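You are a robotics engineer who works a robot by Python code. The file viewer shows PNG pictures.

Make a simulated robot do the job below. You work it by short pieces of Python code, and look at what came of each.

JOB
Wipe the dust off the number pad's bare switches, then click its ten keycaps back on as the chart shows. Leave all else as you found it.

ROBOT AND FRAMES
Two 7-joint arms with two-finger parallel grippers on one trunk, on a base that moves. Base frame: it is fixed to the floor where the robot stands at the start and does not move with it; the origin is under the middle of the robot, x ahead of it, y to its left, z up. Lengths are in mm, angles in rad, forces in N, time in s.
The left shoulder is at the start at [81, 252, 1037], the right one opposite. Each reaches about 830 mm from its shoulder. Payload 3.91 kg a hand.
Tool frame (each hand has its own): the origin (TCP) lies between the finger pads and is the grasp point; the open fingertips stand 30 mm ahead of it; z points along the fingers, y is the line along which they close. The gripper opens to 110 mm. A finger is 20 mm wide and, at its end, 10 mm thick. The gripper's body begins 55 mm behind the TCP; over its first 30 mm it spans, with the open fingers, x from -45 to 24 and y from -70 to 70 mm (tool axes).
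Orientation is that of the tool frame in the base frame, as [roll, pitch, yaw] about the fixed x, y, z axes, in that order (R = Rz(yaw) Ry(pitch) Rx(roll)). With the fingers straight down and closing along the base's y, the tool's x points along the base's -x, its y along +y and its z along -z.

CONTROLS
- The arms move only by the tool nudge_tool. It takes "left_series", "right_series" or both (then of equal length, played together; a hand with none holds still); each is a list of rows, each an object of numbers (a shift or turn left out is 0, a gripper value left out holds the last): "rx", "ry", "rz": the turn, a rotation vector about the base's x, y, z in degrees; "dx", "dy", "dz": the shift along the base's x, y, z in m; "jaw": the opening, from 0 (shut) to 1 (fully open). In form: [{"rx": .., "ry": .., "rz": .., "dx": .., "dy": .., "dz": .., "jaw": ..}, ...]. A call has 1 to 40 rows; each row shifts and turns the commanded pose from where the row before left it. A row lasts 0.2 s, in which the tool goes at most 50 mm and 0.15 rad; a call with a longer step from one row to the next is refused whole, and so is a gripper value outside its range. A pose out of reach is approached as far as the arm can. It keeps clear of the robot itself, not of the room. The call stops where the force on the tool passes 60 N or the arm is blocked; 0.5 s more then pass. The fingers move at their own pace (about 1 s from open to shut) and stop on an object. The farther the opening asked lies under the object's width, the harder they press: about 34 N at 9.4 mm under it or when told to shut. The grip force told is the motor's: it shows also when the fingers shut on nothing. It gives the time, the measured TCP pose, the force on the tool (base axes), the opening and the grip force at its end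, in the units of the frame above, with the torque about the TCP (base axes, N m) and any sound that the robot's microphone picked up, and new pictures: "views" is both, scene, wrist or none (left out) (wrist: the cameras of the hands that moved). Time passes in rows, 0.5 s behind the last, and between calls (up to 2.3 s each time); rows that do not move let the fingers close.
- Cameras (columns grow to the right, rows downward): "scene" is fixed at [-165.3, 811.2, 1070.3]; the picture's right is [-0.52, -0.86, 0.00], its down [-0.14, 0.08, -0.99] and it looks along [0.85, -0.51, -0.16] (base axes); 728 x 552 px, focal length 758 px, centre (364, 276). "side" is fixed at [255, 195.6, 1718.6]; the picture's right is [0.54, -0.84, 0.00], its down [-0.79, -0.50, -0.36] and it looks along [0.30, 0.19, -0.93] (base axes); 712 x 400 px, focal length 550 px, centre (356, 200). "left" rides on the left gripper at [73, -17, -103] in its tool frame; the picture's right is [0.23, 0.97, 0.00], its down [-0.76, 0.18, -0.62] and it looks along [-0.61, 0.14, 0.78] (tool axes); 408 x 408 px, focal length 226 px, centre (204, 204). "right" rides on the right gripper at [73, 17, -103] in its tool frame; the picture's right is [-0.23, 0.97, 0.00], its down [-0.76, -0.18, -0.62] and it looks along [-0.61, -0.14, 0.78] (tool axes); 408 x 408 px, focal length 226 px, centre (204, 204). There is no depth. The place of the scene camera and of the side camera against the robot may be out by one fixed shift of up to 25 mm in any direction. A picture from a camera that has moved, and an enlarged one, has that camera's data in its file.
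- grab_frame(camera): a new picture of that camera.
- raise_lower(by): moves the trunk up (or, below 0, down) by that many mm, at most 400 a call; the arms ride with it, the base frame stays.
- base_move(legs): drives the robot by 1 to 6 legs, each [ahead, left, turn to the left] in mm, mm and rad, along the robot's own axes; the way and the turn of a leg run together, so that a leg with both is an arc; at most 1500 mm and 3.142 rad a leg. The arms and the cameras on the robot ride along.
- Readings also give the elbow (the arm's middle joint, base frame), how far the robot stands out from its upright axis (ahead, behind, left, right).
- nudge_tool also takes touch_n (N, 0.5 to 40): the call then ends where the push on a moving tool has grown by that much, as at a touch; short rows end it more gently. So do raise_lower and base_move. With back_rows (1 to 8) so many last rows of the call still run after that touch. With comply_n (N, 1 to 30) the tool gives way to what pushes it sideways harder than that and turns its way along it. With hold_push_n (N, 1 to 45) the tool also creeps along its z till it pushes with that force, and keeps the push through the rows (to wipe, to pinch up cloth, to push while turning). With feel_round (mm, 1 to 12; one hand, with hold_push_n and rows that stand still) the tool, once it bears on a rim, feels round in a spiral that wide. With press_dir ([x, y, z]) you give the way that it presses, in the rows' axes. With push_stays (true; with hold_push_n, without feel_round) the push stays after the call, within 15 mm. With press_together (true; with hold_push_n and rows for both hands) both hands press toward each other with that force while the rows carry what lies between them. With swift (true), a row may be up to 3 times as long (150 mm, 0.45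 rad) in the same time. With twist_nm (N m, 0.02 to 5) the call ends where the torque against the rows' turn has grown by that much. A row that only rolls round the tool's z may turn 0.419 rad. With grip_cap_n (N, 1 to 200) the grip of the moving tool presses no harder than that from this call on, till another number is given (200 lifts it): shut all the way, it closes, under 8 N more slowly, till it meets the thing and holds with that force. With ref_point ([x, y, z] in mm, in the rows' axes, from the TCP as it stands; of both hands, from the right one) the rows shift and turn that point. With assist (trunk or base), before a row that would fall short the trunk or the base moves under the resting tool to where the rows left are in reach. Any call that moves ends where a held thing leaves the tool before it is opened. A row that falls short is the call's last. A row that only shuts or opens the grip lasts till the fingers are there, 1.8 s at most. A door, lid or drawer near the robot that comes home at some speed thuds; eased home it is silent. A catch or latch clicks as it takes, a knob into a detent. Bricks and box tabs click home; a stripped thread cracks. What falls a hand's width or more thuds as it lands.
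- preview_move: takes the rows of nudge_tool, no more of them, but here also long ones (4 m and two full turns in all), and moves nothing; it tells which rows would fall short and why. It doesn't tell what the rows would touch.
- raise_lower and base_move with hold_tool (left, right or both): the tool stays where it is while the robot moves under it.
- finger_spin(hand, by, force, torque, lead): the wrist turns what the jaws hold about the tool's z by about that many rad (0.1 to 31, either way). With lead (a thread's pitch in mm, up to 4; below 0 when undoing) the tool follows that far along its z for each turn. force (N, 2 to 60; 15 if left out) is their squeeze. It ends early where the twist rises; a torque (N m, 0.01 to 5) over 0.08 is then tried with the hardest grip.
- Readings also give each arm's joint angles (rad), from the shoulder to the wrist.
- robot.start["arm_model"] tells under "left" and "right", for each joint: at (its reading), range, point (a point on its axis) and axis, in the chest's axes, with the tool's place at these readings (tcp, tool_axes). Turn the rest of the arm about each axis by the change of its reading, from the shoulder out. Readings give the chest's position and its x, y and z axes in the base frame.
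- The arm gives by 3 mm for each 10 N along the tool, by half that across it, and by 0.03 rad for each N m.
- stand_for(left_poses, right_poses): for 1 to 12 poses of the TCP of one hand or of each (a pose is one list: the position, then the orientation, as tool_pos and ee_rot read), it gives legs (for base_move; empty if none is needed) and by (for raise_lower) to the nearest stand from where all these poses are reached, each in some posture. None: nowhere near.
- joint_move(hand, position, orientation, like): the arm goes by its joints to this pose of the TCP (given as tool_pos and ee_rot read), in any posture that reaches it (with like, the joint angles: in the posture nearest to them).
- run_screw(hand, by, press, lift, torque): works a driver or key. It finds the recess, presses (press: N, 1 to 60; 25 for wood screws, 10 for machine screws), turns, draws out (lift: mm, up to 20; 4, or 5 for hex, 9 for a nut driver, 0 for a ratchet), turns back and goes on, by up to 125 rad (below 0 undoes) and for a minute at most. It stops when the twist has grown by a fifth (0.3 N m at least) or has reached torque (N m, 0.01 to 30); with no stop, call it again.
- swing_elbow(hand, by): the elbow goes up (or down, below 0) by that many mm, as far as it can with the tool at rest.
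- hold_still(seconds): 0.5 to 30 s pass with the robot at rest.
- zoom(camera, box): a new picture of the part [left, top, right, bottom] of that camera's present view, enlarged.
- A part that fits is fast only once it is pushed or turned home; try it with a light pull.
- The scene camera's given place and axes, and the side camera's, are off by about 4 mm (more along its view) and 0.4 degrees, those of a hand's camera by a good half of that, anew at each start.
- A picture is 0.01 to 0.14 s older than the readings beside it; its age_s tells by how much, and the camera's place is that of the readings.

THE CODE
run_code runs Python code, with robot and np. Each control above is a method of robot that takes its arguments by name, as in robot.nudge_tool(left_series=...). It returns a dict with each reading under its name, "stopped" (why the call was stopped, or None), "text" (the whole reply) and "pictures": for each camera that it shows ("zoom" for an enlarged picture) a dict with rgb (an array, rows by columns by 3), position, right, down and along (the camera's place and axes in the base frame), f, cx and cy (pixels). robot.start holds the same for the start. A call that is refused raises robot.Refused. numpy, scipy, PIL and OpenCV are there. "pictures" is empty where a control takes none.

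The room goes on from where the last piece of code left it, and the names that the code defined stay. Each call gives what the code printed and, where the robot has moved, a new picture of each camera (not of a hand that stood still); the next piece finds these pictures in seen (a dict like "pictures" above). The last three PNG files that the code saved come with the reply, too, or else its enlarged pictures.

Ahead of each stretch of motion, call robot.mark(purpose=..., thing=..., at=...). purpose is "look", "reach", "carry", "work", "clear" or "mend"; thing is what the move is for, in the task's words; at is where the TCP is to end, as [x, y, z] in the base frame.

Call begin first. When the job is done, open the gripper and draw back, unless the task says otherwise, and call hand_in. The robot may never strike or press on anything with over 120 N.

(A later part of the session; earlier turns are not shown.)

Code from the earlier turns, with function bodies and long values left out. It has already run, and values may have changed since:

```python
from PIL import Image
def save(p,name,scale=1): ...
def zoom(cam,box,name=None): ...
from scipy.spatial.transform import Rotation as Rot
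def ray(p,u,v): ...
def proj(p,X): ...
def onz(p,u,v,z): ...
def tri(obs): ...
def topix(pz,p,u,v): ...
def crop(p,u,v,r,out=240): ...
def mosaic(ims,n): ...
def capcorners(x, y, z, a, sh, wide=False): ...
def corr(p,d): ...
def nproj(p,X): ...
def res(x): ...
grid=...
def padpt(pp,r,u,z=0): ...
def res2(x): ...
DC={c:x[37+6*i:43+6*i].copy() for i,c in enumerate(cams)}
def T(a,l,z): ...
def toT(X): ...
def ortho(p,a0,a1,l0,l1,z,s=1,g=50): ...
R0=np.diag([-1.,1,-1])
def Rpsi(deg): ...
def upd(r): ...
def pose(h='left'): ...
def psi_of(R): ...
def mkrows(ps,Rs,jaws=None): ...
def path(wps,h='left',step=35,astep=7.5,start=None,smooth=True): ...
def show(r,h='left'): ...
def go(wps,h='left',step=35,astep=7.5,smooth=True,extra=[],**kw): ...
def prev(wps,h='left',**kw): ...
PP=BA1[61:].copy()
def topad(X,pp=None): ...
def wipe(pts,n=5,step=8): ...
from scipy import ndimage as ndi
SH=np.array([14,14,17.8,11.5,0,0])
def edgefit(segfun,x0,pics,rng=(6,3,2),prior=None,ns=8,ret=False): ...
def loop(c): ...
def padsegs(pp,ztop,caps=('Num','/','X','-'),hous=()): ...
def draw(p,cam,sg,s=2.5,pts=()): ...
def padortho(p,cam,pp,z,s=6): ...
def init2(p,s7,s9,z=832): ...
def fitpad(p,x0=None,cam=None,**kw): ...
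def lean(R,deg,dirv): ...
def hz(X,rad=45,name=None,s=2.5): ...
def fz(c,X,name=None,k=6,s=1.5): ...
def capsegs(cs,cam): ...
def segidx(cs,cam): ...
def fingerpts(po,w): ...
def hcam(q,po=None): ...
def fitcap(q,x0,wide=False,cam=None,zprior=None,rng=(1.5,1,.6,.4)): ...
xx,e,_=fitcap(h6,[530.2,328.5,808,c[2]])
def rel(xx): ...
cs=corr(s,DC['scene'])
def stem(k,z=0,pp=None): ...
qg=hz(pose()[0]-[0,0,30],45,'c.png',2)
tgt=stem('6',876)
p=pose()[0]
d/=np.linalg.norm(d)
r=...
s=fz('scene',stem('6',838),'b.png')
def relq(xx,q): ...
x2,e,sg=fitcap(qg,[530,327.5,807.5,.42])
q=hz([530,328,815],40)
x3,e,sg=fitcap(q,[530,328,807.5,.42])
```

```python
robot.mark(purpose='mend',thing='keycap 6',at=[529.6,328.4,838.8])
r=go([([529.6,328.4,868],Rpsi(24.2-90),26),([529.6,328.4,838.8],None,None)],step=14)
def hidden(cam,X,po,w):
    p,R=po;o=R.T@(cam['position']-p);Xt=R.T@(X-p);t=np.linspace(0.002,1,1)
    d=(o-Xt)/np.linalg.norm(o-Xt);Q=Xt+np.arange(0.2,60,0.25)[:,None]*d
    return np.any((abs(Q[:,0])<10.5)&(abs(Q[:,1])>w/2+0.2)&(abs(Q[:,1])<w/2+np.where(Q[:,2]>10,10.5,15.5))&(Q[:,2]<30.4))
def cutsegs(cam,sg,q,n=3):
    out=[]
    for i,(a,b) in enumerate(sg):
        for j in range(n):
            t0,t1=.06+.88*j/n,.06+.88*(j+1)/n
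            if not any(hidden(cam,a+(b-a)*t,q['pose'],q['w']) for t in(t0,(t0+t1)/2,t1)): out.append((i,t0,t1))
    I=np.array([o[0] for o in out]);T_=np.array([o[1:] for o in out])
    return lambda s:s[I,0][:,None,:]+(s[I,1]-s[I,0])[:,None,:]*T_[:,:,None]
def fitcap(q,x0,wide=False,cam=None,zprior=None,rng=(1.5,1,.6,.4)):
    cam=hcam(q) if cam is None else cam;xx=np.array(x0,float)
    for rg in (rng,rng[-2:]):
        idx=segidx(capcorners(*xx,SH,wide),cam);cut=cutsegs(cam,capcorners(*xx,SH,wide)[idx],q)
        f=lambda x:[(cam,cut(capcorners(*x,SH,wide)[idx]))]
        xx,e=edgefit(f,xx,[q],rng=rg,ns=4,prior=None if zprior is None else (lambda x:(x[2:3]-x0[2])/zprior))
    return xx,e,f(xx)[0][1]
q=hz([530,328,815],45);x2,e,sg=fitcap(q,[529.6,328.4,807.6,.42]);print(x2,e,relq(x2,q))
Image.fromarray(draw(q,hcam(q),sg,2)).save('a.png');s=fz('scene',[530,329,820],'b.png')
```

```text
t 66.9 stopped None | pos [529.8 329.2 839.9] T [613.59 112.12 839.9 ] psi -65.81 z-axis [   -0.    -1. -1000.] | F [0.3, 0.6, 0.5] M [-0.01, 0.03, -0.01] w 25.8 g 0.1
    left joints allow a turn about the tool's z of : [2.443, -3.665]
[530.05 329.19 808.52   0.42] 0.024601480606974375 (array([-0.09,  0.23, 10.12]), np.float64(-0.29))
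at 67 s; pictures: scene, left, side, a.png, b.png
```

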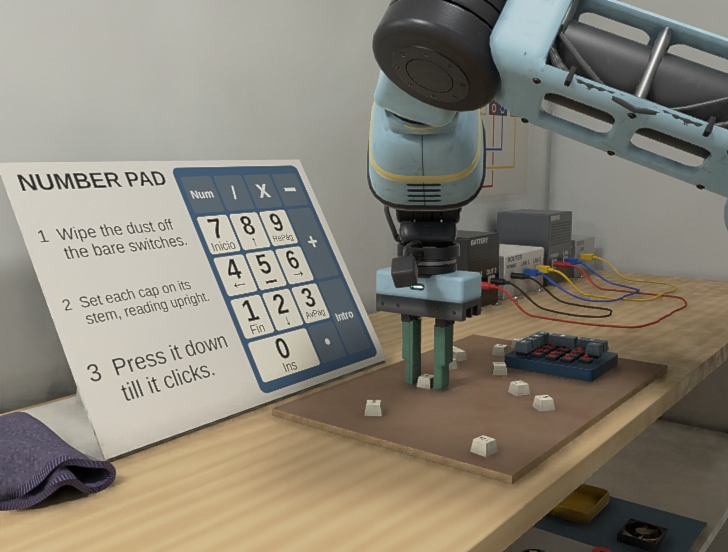

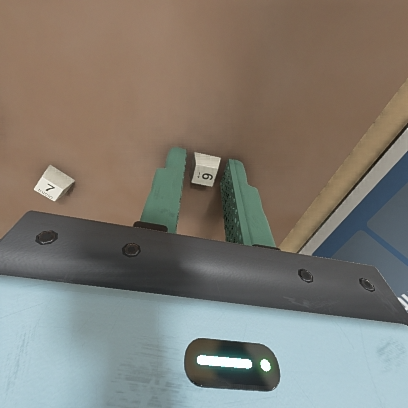

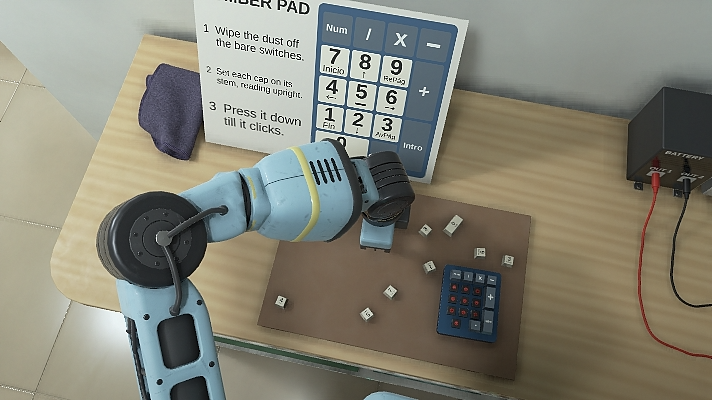

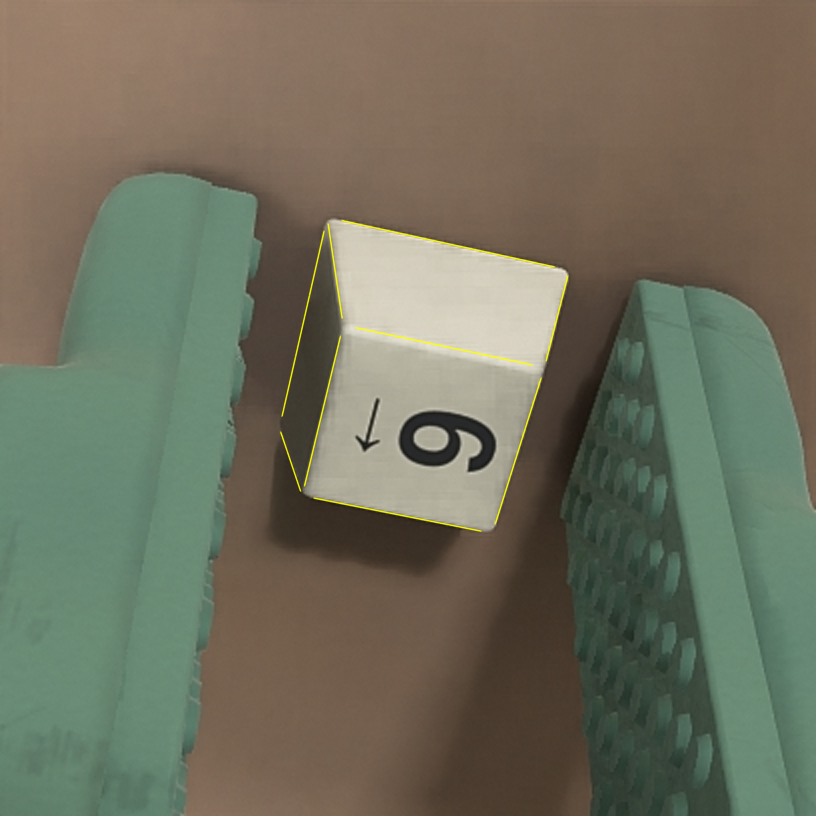

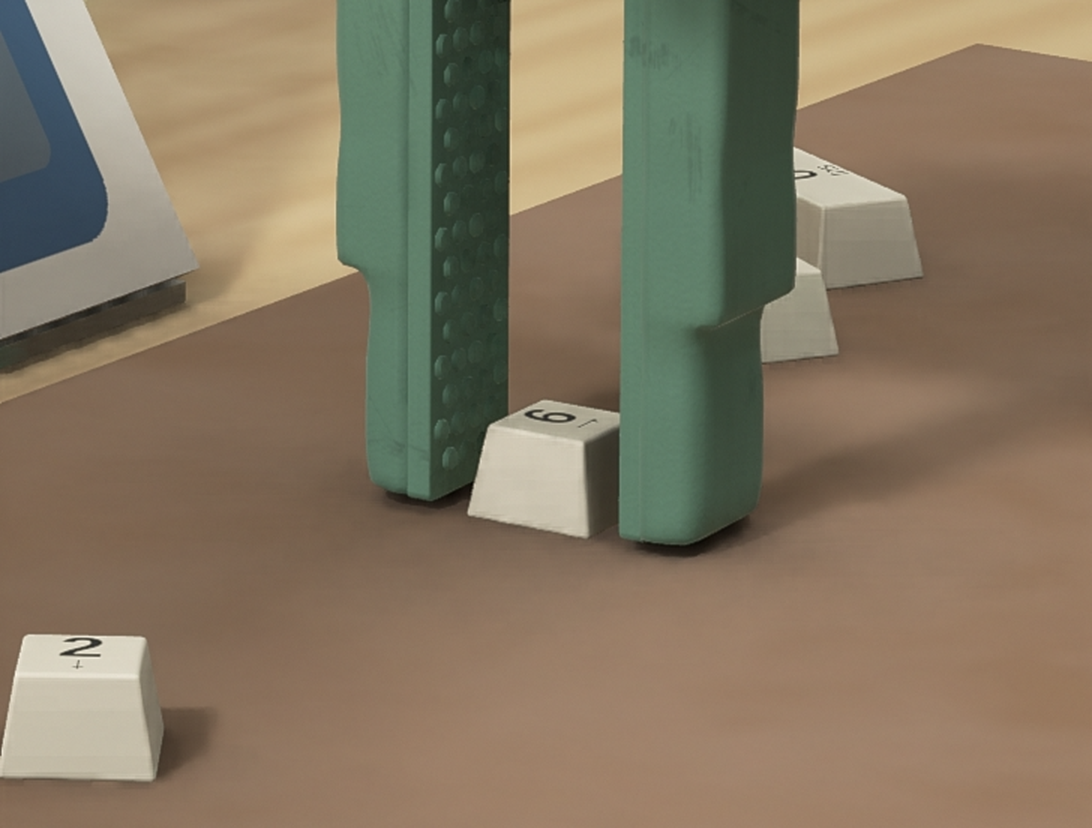

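```python
def held(depth=8,wide=False,turn=90,name=None,rng=(2.5,1.5,1,.6,.4)):
    p,R=pose();X=p+R@[0,0,30-depth];q=hz(p+R@[0,0,28],40 if not wide else 55)
    x2,e,sg=fitcap(q,[X[0],X[1],X[2]-SH[3],np.radians(psi_of(R)+turn)],wide,rng=rng)
    print('held',x2,round(e,3),relq(x2,q))
    im=draw(q,hcam(q),sg,1.5)
    if name: Image.fromarray(im).save(name)
    return x2,q,im
r=upd(robot.nudge_tool(left_series=[{'jaw':0},{'dz':0.002},{'dz':0.004}],grip_cap_n=4));show(r)
a1=held(9)
r=upd(robot.hold_still(seconds=0.5));show(r)
a2=held(8.5)
Image.fromarray(np.hstack([a1[2],a2[2]])).save('a.png');s=fz('scene',[530,329,820],'b.png')
```

```text
t 69.2 stopped None | pos [528.8 328.9 844.9] T [612.55 112.21 844.9 ] psi -65.69 z-axis [   -0.    -1. -1000.] | F [0.3, -0.8, 0.7] M [0.01, -0.01, -0.01] w 15.3 g 4.7
    left joints allow a turn about the tool's z of : [2.443, -3.665]
held [525.59 331.95 816.64   0.42] 0.018 (array([ 4.12, -1.66, 13.24]), np.float64(-0.3))
t 69.7 stopped None | pos [528.8 328.9 844.9] T [612.55 112.21 844.9 ] psi -65.87 z-axis [    1.    -1. -1000.] | F [-0.6, -0.3, 1.5] M [-0.02, 0.0, -0.01] w 15.3 g 4.5
    left_mean force : [0.53, 0.36, 1.43]
    right_mean force : [-0.34, 0.13, 0.19]
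held [528.9  328.84 807.47   0.42] 0.011 (array([-0.07,  0.05,  4.07]), np.float64(-0.26))
at 70 s; pictures: scene, left, side, a.png, b.png
```

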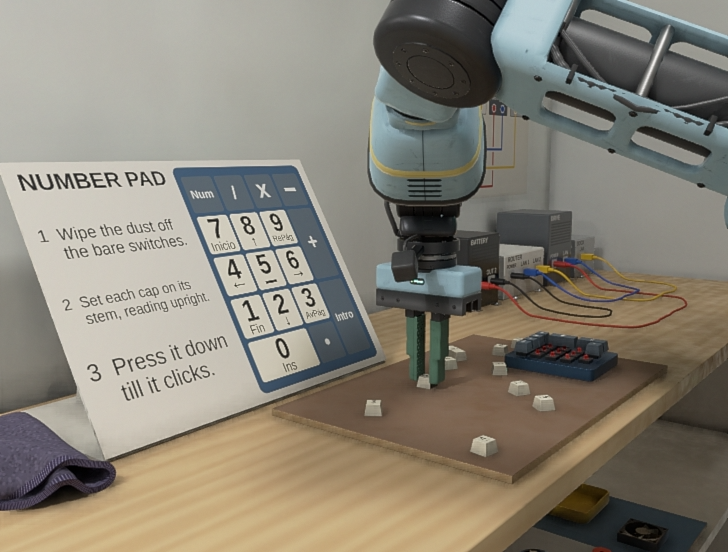

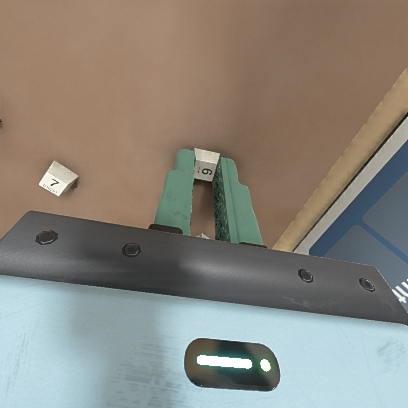

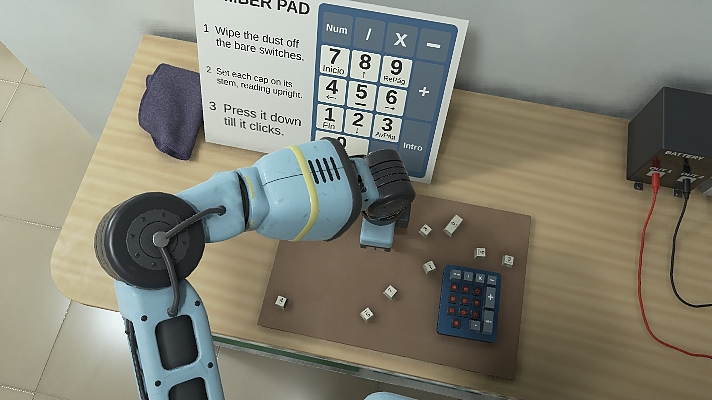

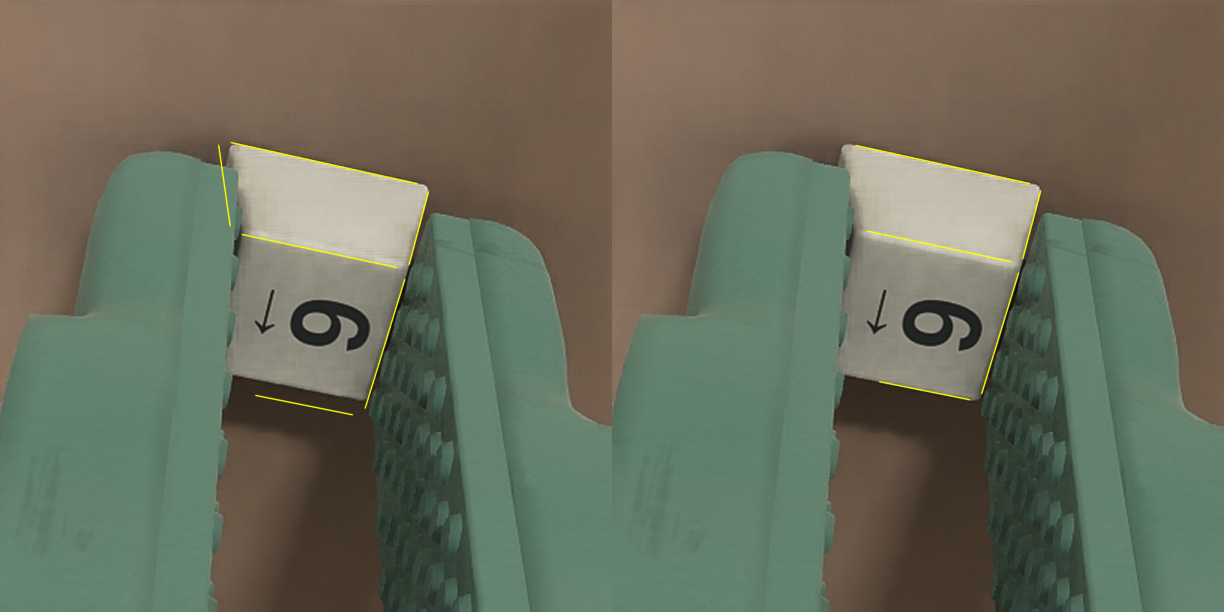

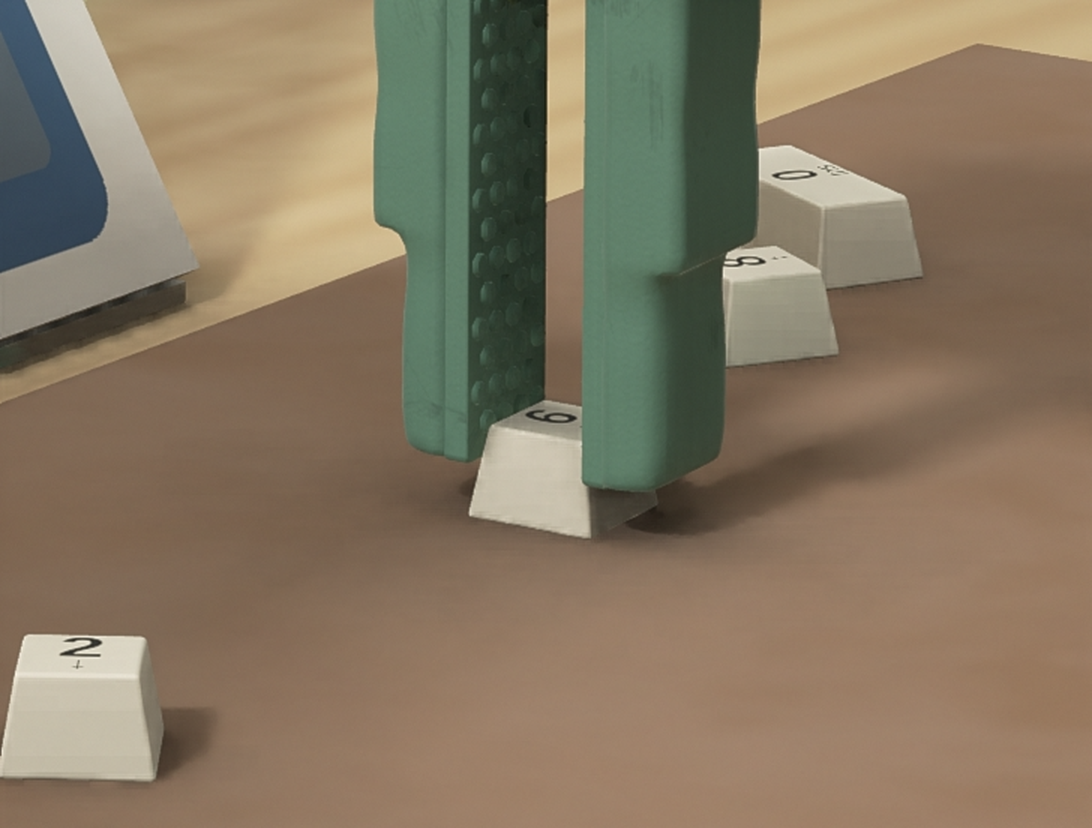

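```python
r=upd(robot.nudge_tool(left_series=[{'dz':-0.003},{'dz':-0.003}],touch_n=12));show(r)
a1=held(9.5,rng=(1.5,1,.6,.4))
r=upd(robot.hold_still(seconds=0.5));show(r)
a2=held(10,rng=(1.5,1,.6,.4))
Image.fromarray(np.hstack([a1[2],a2[2]])).save('a.png');s=fz('scene',[530,329,820],'b.png')
```

```text
t 70.7 stopped None | pos [528.4 329.5 842.4] T [612.39 112.91 842.4 ] psi -65.92 z-axis [    3.     0. -1000.] | F [-0.9, 0.4, 6.7] M [0.0, 0.05, 0.0] w 15.8 g 4.1
    left joints allow a turn about the tool's z of : [2.443, -3.665]
held [525.76 332.44 814.63   0.41] 0.043 (array([ 3.78, -1.25, 13.74]), np.float64(-0.56))
t 71.2 stopped None | pos [528.4 329.5 842.4] T [612.39 112.91 842.4 ] psi -65.92 z-axis [    3.     0. -1000.] | F [-0.5, 0.3, 6.7] M [0.03, 0.02, -0.01] w 15.8 g 4.0
    left_mean force : [-0.67, 0.31, 6.26]
    right_mean force : [0.4, 0.2, -0.13]
held [530.25 325.54 807.77   0.4 ] 0.022 (array([-4.35,  0.02,  6.87]), np.float64(-0.9))
at 71 s; pictures: scene, side, a.png, b.png
```

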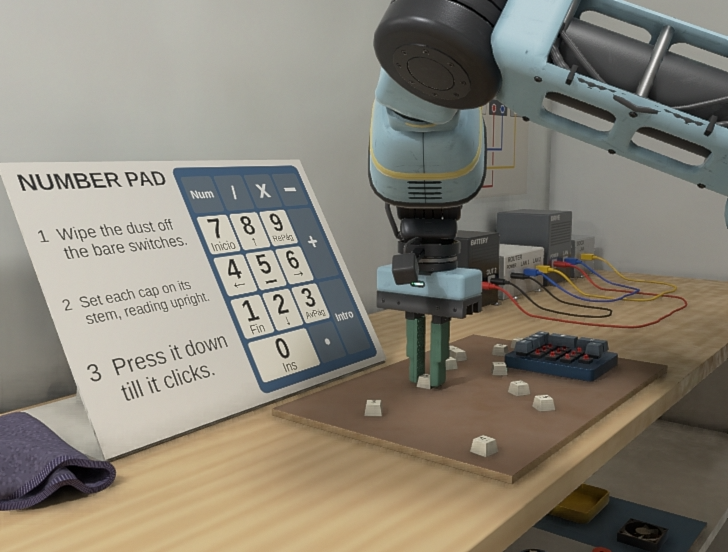

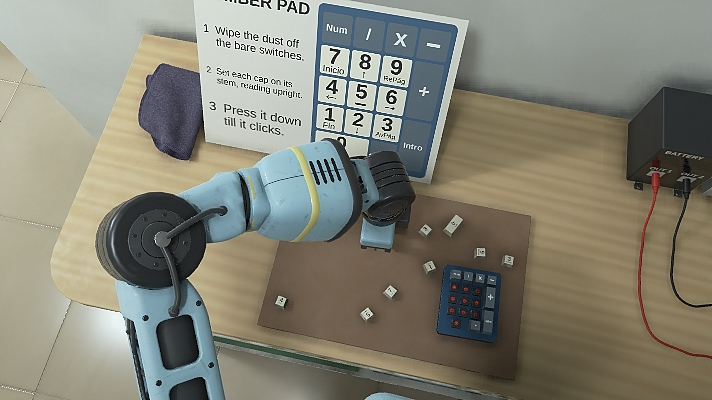

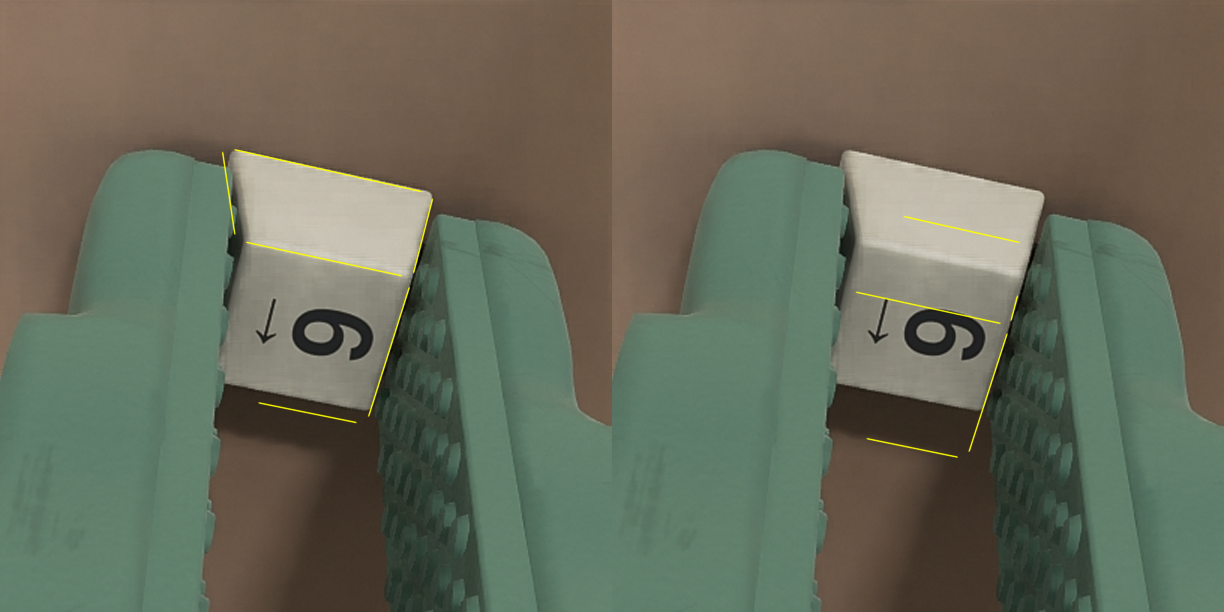

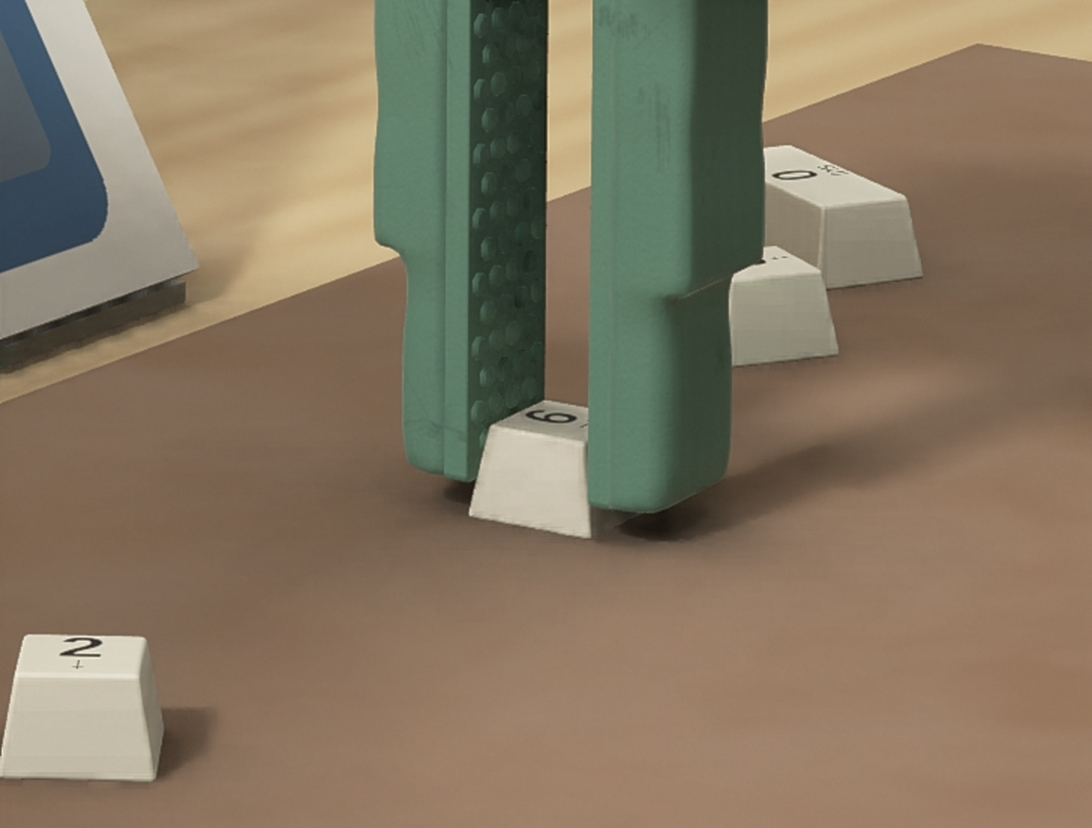

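```python
r=upd(robot.nudge_tool(left_series=[{'dz':0.003},{'dz':0.003},{'dz':0.002}]));show(r)
a1=held(6,rng=(1,.6,.4))
Image.fromarray(a1[2]).save('a.png');s=fz('scene',[530,329,820],'b.png')
```

```text
t 72.3 stopped None | pos [529.  329.4 846.7] T [612.92 112.6  846.7 ] psi -65.87 z-axis [    1.    -1. -1000.] | F [0.4, 1.4, 0.5] M [-0.02, 0.02, 0.0] w 14.6 g 1.8
    left joints allow a turn about the tool's z of : [2.443, -3.665]
numpy/_core/fromnumeric.py:3860: RuntimeWarning: Mean of empty slice.
  return _methods._mean(a, axis=axis, dtype=dtype,
numpy/_core/_methods.py:144: RuntimeWarning: invalid value encountered in scalar divide
  ret = ret.dtype.type(ret / rcount)
held [496.61 399.26 917.64   2.43] 0.002 (array([ 76.91,  -0.95, 112.52]), np.float64(25.23))
at 72 s; pictures: scene, left, side, a.png, b.png
```

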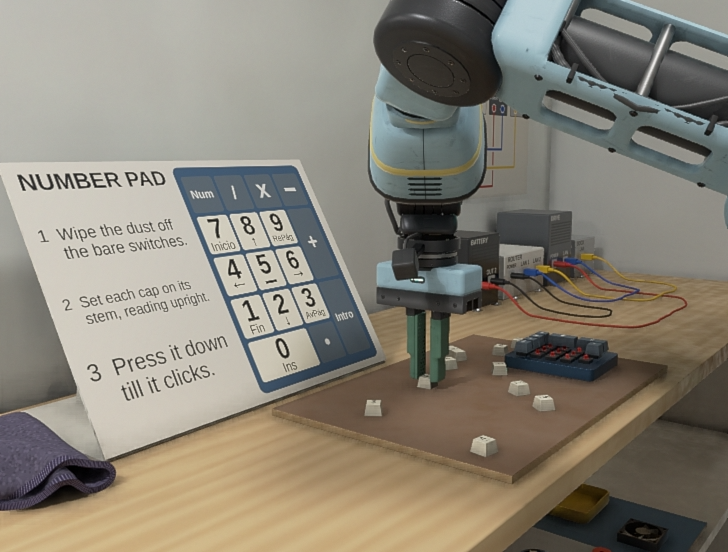

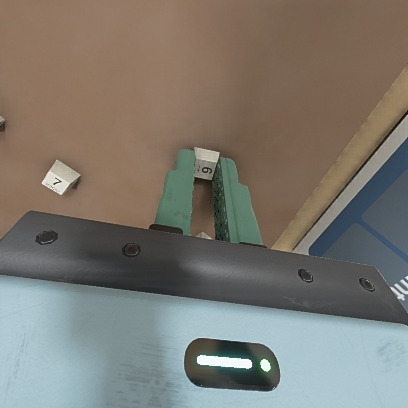

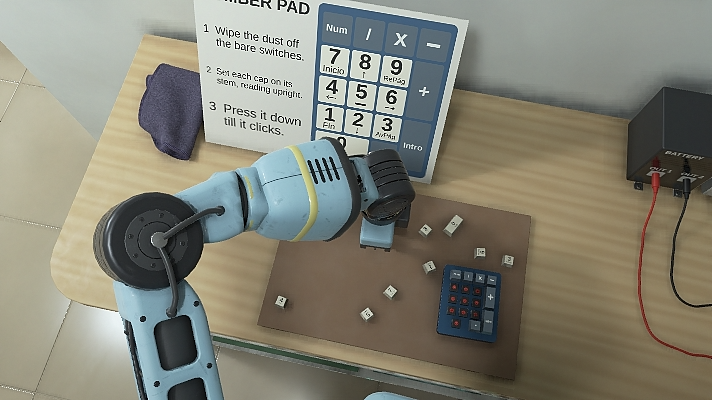

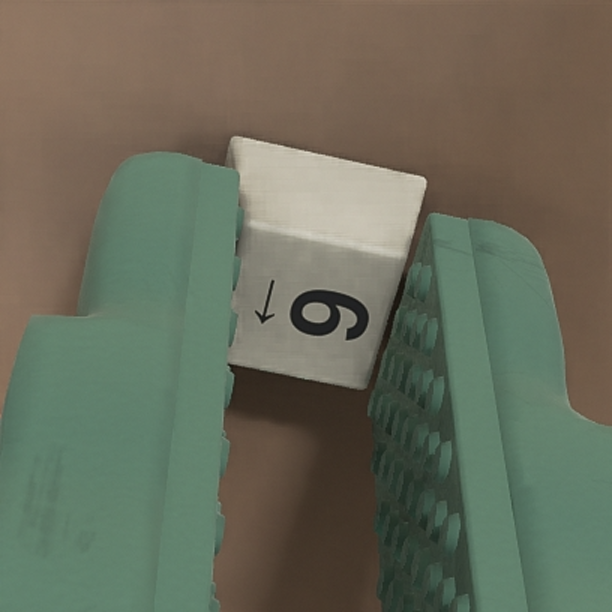

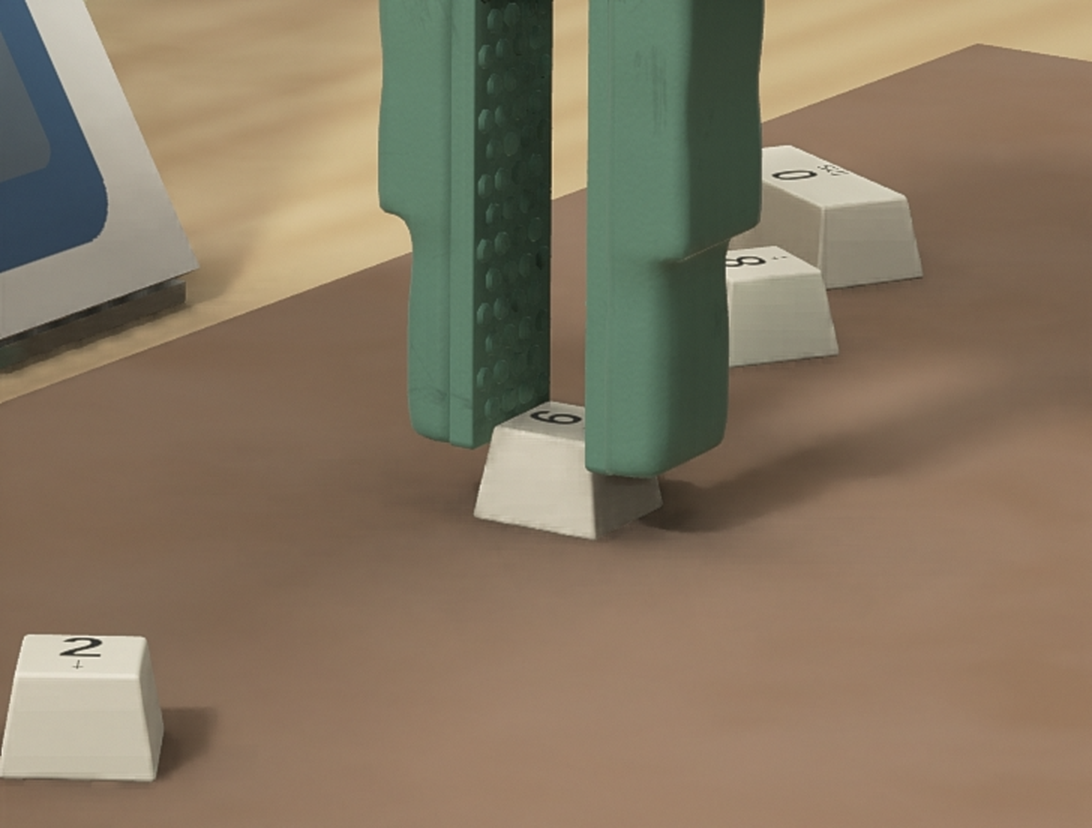

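```python
robot.mark(purpose='mend',thing='keycap 6',at=[529,329,838])
r=upd(robot.nudge_tool(left_series=[{'jaw':21/110,'dz':-0.001},{'dz':-0.004},{'dz':-0.0038}]));show(r)
q=hz([530,328,815],45);x2,e,sg=fitcap(q,[*pose()[0][:2],807.6,.42],rng=(1,.6,.4),zprior=.3);print(x2,e,relq(x2,q))
sA=fz('scene',[530,329,820])
r=upd(robot.nudge_tool(left_series=[{'jaw':0},{},{}],grip_cap_n=1));show(r)
sB=fz('scene',[530,329,820]);qB=hz([530,328,815],45)
def cut(s,r=110,k=2.5): return crop(s,364,290,r,int(2*r*k))
Image.fromarray(np.hstack([cut(sA),cut(sB)])).save('a.png')
Image.fromarray(np.hstack([draw(q,hcam(q),sg,1.5),draw(qB,hcam(qB),[],1.5)])).save('b.png')
```

```text
t 73.4 stopped None | pos [529.1 329.9 837.8] T [613.19 113.03 837.8 ] psi -65.87 z-axis [    1.    -1. -1000.] | F [0.5, -0.1, 0.7] M [-0.03, 0.03, -0.02] w 19.9 g 0.1
    left joints allow a turn about the tool's z of : [2.443, -3.665]
[529.07 329.82 807.72   0.42] 0.03650357453969178 (array([-0.04, -0.07, 11.42]), np.float64(0.02))
t 74.4 stopped None | pos [529.  329.9 838. ] T [613.1  113.07 838.  ] psi -65.87 z-axis [    1.    -1. -1000.] | F [0.2, -0.2, 0.3] M [-0.02, -0.02, -0.01] w 17.6 g 2.9
    left_mean force : [-0.2, 0.12, 0.52]
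    right_mean force : [0.07, 0.0, 0.11]
    left joints allow a turn about the tool's z of : [2.443, -3.665]
at 74 s; pictures: scene, left, side, a.png, b.png
```

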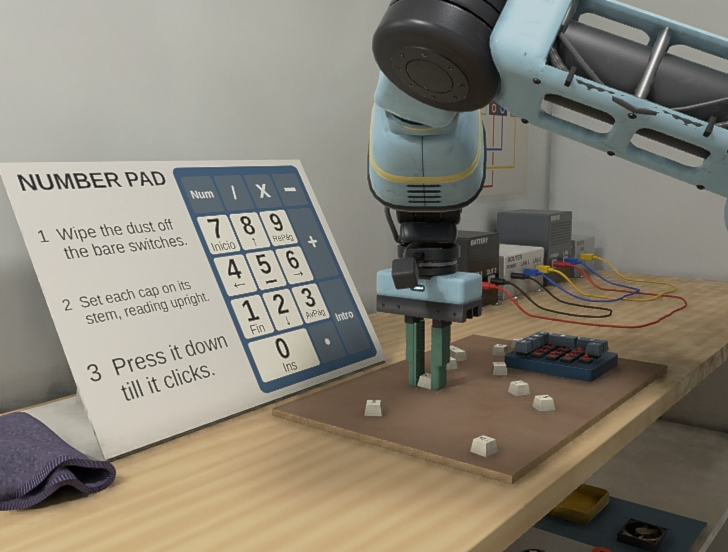

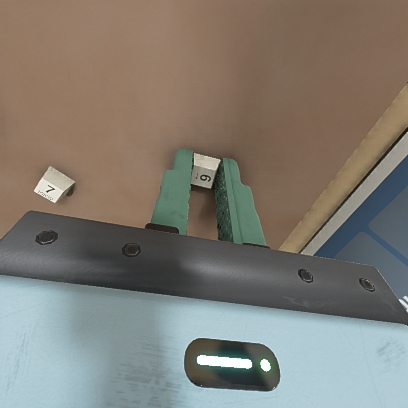

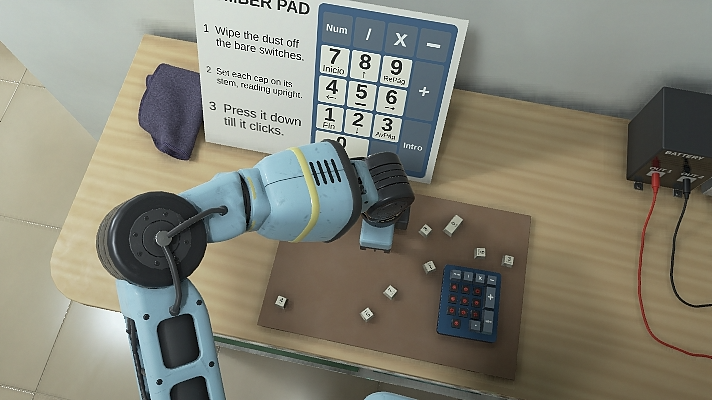

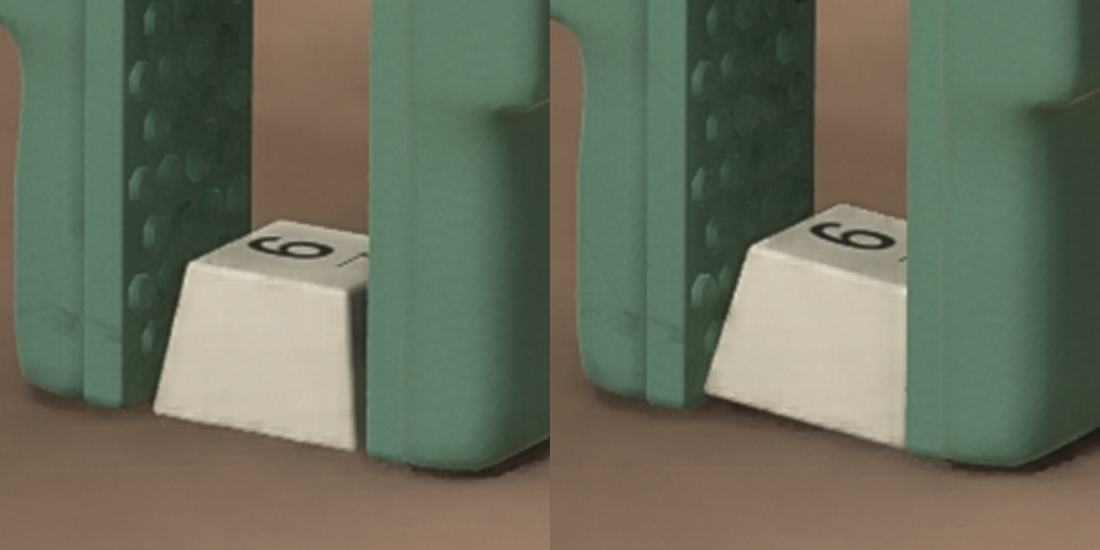

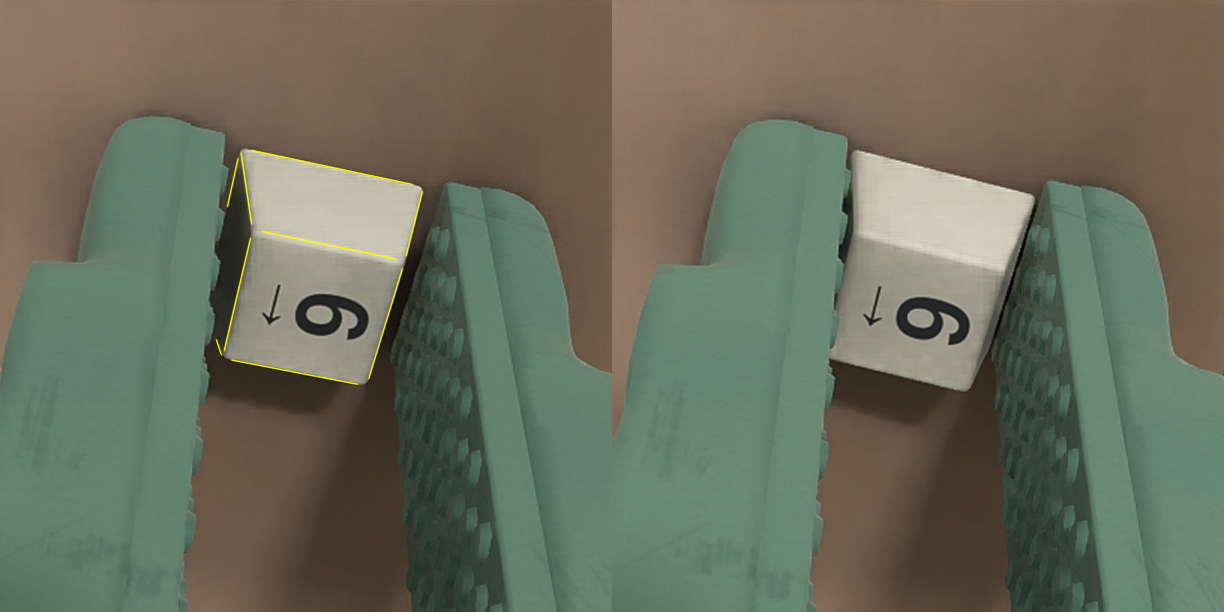

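```python
s0=fz('scene',[530,329,820])
r=upd(robot.nudge_tool(left_series=[{'dz':0.003},{'dz':0.003}]));show(r)
sA=fz('scene',[530,329,820])
r=upd(robot.hold_still(seconds=0.5));show(r)
sB=fz('scene',[530,329,820]);qB=hz([530,328,818],45,'b.png',1.5)
Image.fromarray(np.hstack([cut(s0),cut(sA),cut(sB)])).save('a.png')
```

```text
t 75.2 stopped None | pos [529.9 327.9 844.3] T [613.2  110.87 844.3 ] psi -65.87 z-axis [    1.    -1. -1000.] | F [0.3, -0.2, 1.2] M [0.01, 0.04, 0.01] w 17.5 g 2.5
    left joints allow a turn about the tool's z of : [2.443, -3.665]
t 75.7 stopped None | pos [530.  328.  844.3] T [613.33 110.93 844.3 ] psi -65.87 z-axis [    1.    -1. -1000.] | F [0.6, 0.6, -0.4] M [-0.01, 0.0, 0.01] w 17.5 g 2.6
    left_mean force : [0.02, 0.21, -0.42]
    right_mean force : [0.37, 0.09, -0.17]
at 76 s; pictures: scene, left, side, b.png, a.png
```

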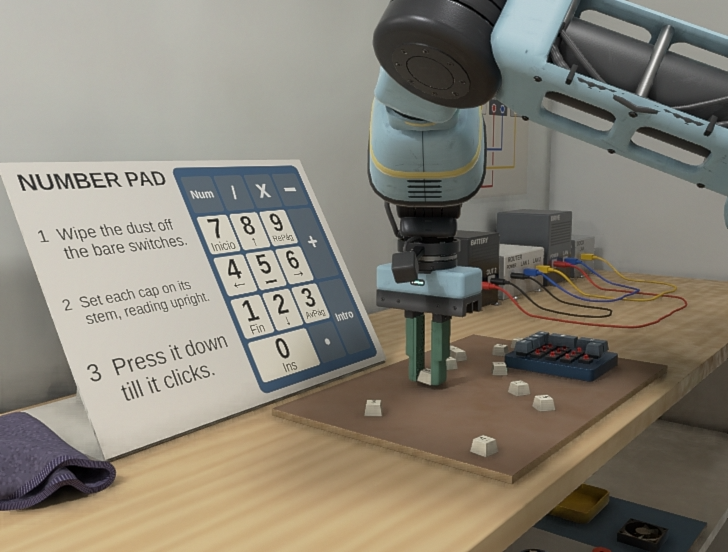

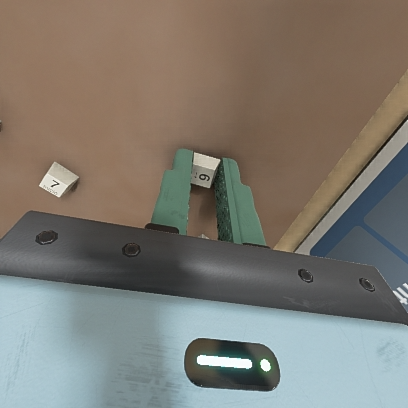

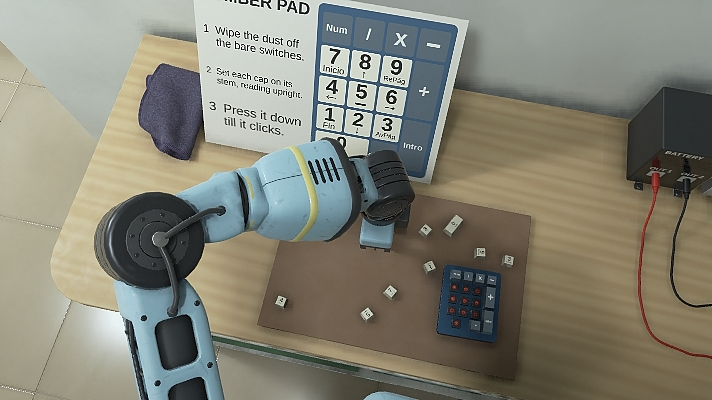

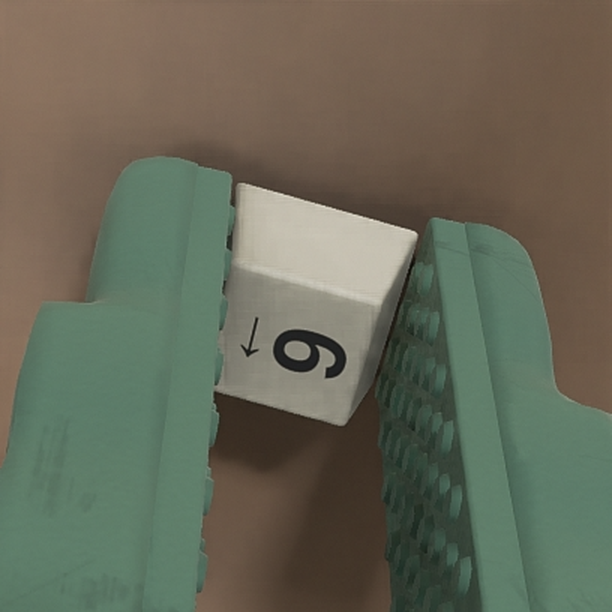

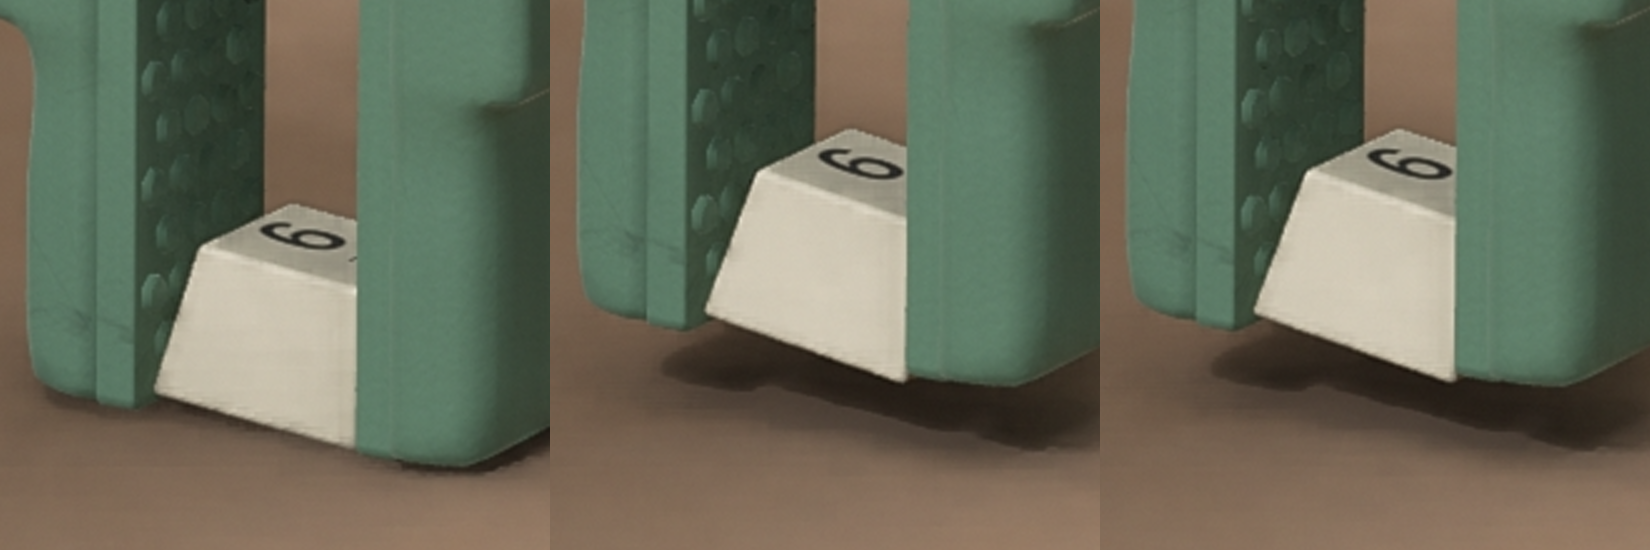

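```python
def capmodel(wide=False): return capcorners(0,0,0,0,SH,wide)   # cap frame: x=legend up, y=left, z up, origin base centre
def capRt(x,turn):
    # cap pose in tool frame; x=[tx,ty,tz,rotvec deg]; turn=cap heading - psi
    return Rot.from_rotvec(x[3:6],degrees=True).as_matrix()@R0@Rot.from_euler('z',turn,degrees=True).as_matrix()
def capT(x,turn,wide=False): return capmodel(wide)@capRt(x,turn).T+x[:3]
ID=(np.zeros(3),np.eye(3))
def edgescore(q,cam,sg):
    if 'G' not in q:
        g=q['rgb'].astype(float);q['G']=(ndi.gaussian_filter(g,(1.2,1.2,0),order=(0,1,0)),ndi.gaussian_filter(g,(1.2,1.2,0),order=(1,0,0)))
    a=proj(cam,sg[:,0]);b=proj(cam,sg[:,1]);d=b-a;d/=np.linalg.norm(d,axis=1)[:,None]
    uv=a[:,None]+(b-a)[:,None]*np.linspace(.1,.9,5)[None,:,None]-.5
    v=sum((-d[:,1,None]*ndi.map_coordinates(q['G'][0][...,c],[uv[...,1],uv[...,0]],order=1)+d[:,0,None]*ndi.map_coordinates(q['G'][1][...,c],[uv[...,1],uv[...,0]],order=1))**2 for c in range(3))
    return np.mean(v**.25)
def fitheld(q,turn,wide=False,starts=None):
    cam=hcam(q,ID);qq=dict(pose=ID,w=q['w']);best=None
    if starts is None: starts=[[dx,0,z,ro,0,0] for ro in(-8,-4,0,4,8) for dx,z in((0,29.8),(-1,29.8),(1,29.8))]
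    pr=lambda x:(x-[0,0,29.8,0,0,0])/[3,.15,.8,10,2,.4]
    for x0 in starts:
        x0=np.array(x0,float)
        idx=segidx(capT(x0,turn,wide),cam);cut_=cutsegs(cam,capT(x0,turn,wide)[idx],qq)
        f=lambda x:[(cam,cut_(capT(x,turn,wide)[idx]))]
        xx,e=edgefit(f,x0,[q],rng=(.8,.5,.3),ns=4,prior=pr)
        sc=edgescore(q,cam,f(xx)[0][1])
        if best is None or sc>best[0]: best=(sc,xx,e,f(xx)[0][1])
    return best[1],best[2],best[0],draw(q,cam,best[3],2)
qH=hz(pose()[0]-[0,0,26],36)
HX,e,sc,im=fitheld(qH,90);print(HX,e,sc);Image.fromarray(im).save('a.png')
```

```text
[-0.14  0.04 30.53 -8.05  3.46 -0.18] 0.016057919189961068 5.877634366190601
at 76 s; pictures: a.png
```

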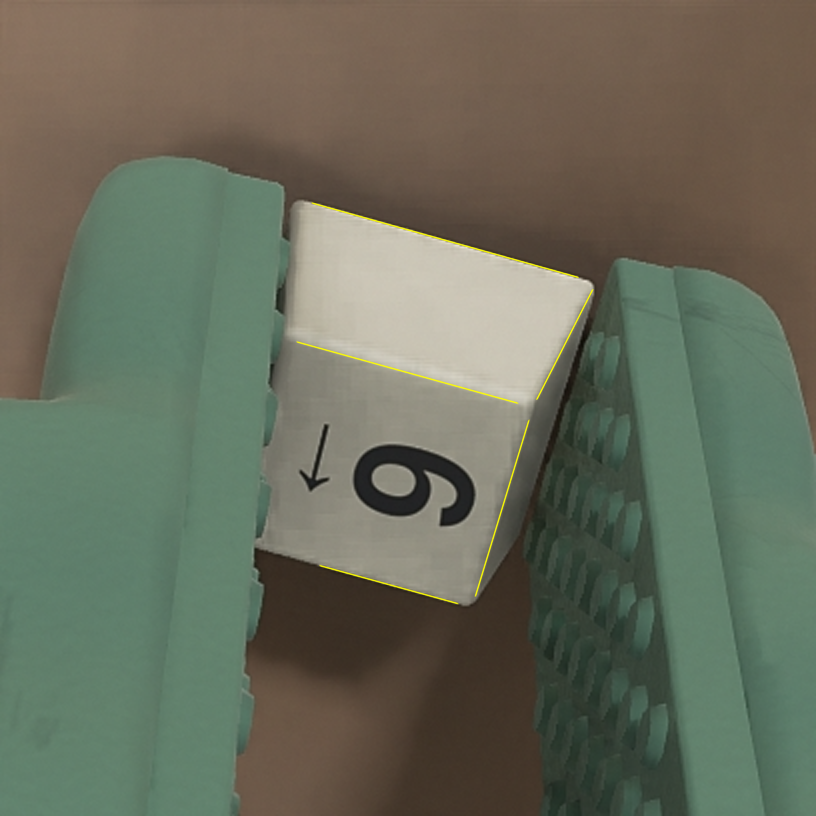

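```python
HX=np.array([-0.1,0,30.4,-8.2,0,0]);TURN=90
def toolfor(k,zb,hx,turn,pp=None):
    pp=PP if pp is None else pp
    R=Rot.from_euler('z',pp[2]).as_matrix()@capRt(hx,turn).T
    return stem(k,zb,pp)-R@hx[:3],R
def carry(k,zb=844,step=25):
    tgt,Rt=toolfor(k,zb,HX,TURN);robot.mark(purpose='carry',thing='keycap '+k,at=(tgt-[0,0,7]).tolist())
    p=pose()[0];d=tgt-p;d[2]=0;L=np.linalg.norm(d);d/=L
    return go([(p+[0,0,16],None,None),(np.r_[(p+d*min(30,L*.15))[:2],886],None,None),(np.r_[(tgt-d*8)[:2],887],Rt,None),(tgt,None,None)],step=step)
r=carry('6')
qh=hz(stem('6',840)+pose()[1][:,0]*14,95,'a.png');qH=hz(pose()[0]+pose()[1][:,2]*26,36,'c.png',1.5);sH=fz('scene',stem('5',838),'b.png',s=2)
```

```text
t 77.4 stopped stopped in row 5 (left hand): the held thing left the tool; the commanded pose is now the measured one | pos [524.  259.4 886.3] T [582.61  49.3  886.3 ] psi -66.38 z-axis [ -31.  -13. -999.] | F [-0.2, 0.5, 0.2] M [-0.04, 0.0, 0.0] w 0.0 g 9.1
    left joints allow a turn about the tool's z of : [2.618, -3.491]
    stopped in row 5 (left hand) : the held thing left the tool; the commanded pose is now the measured one
at 77 s; pictures: scene, left, side, a.png, c.png, b.png
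```

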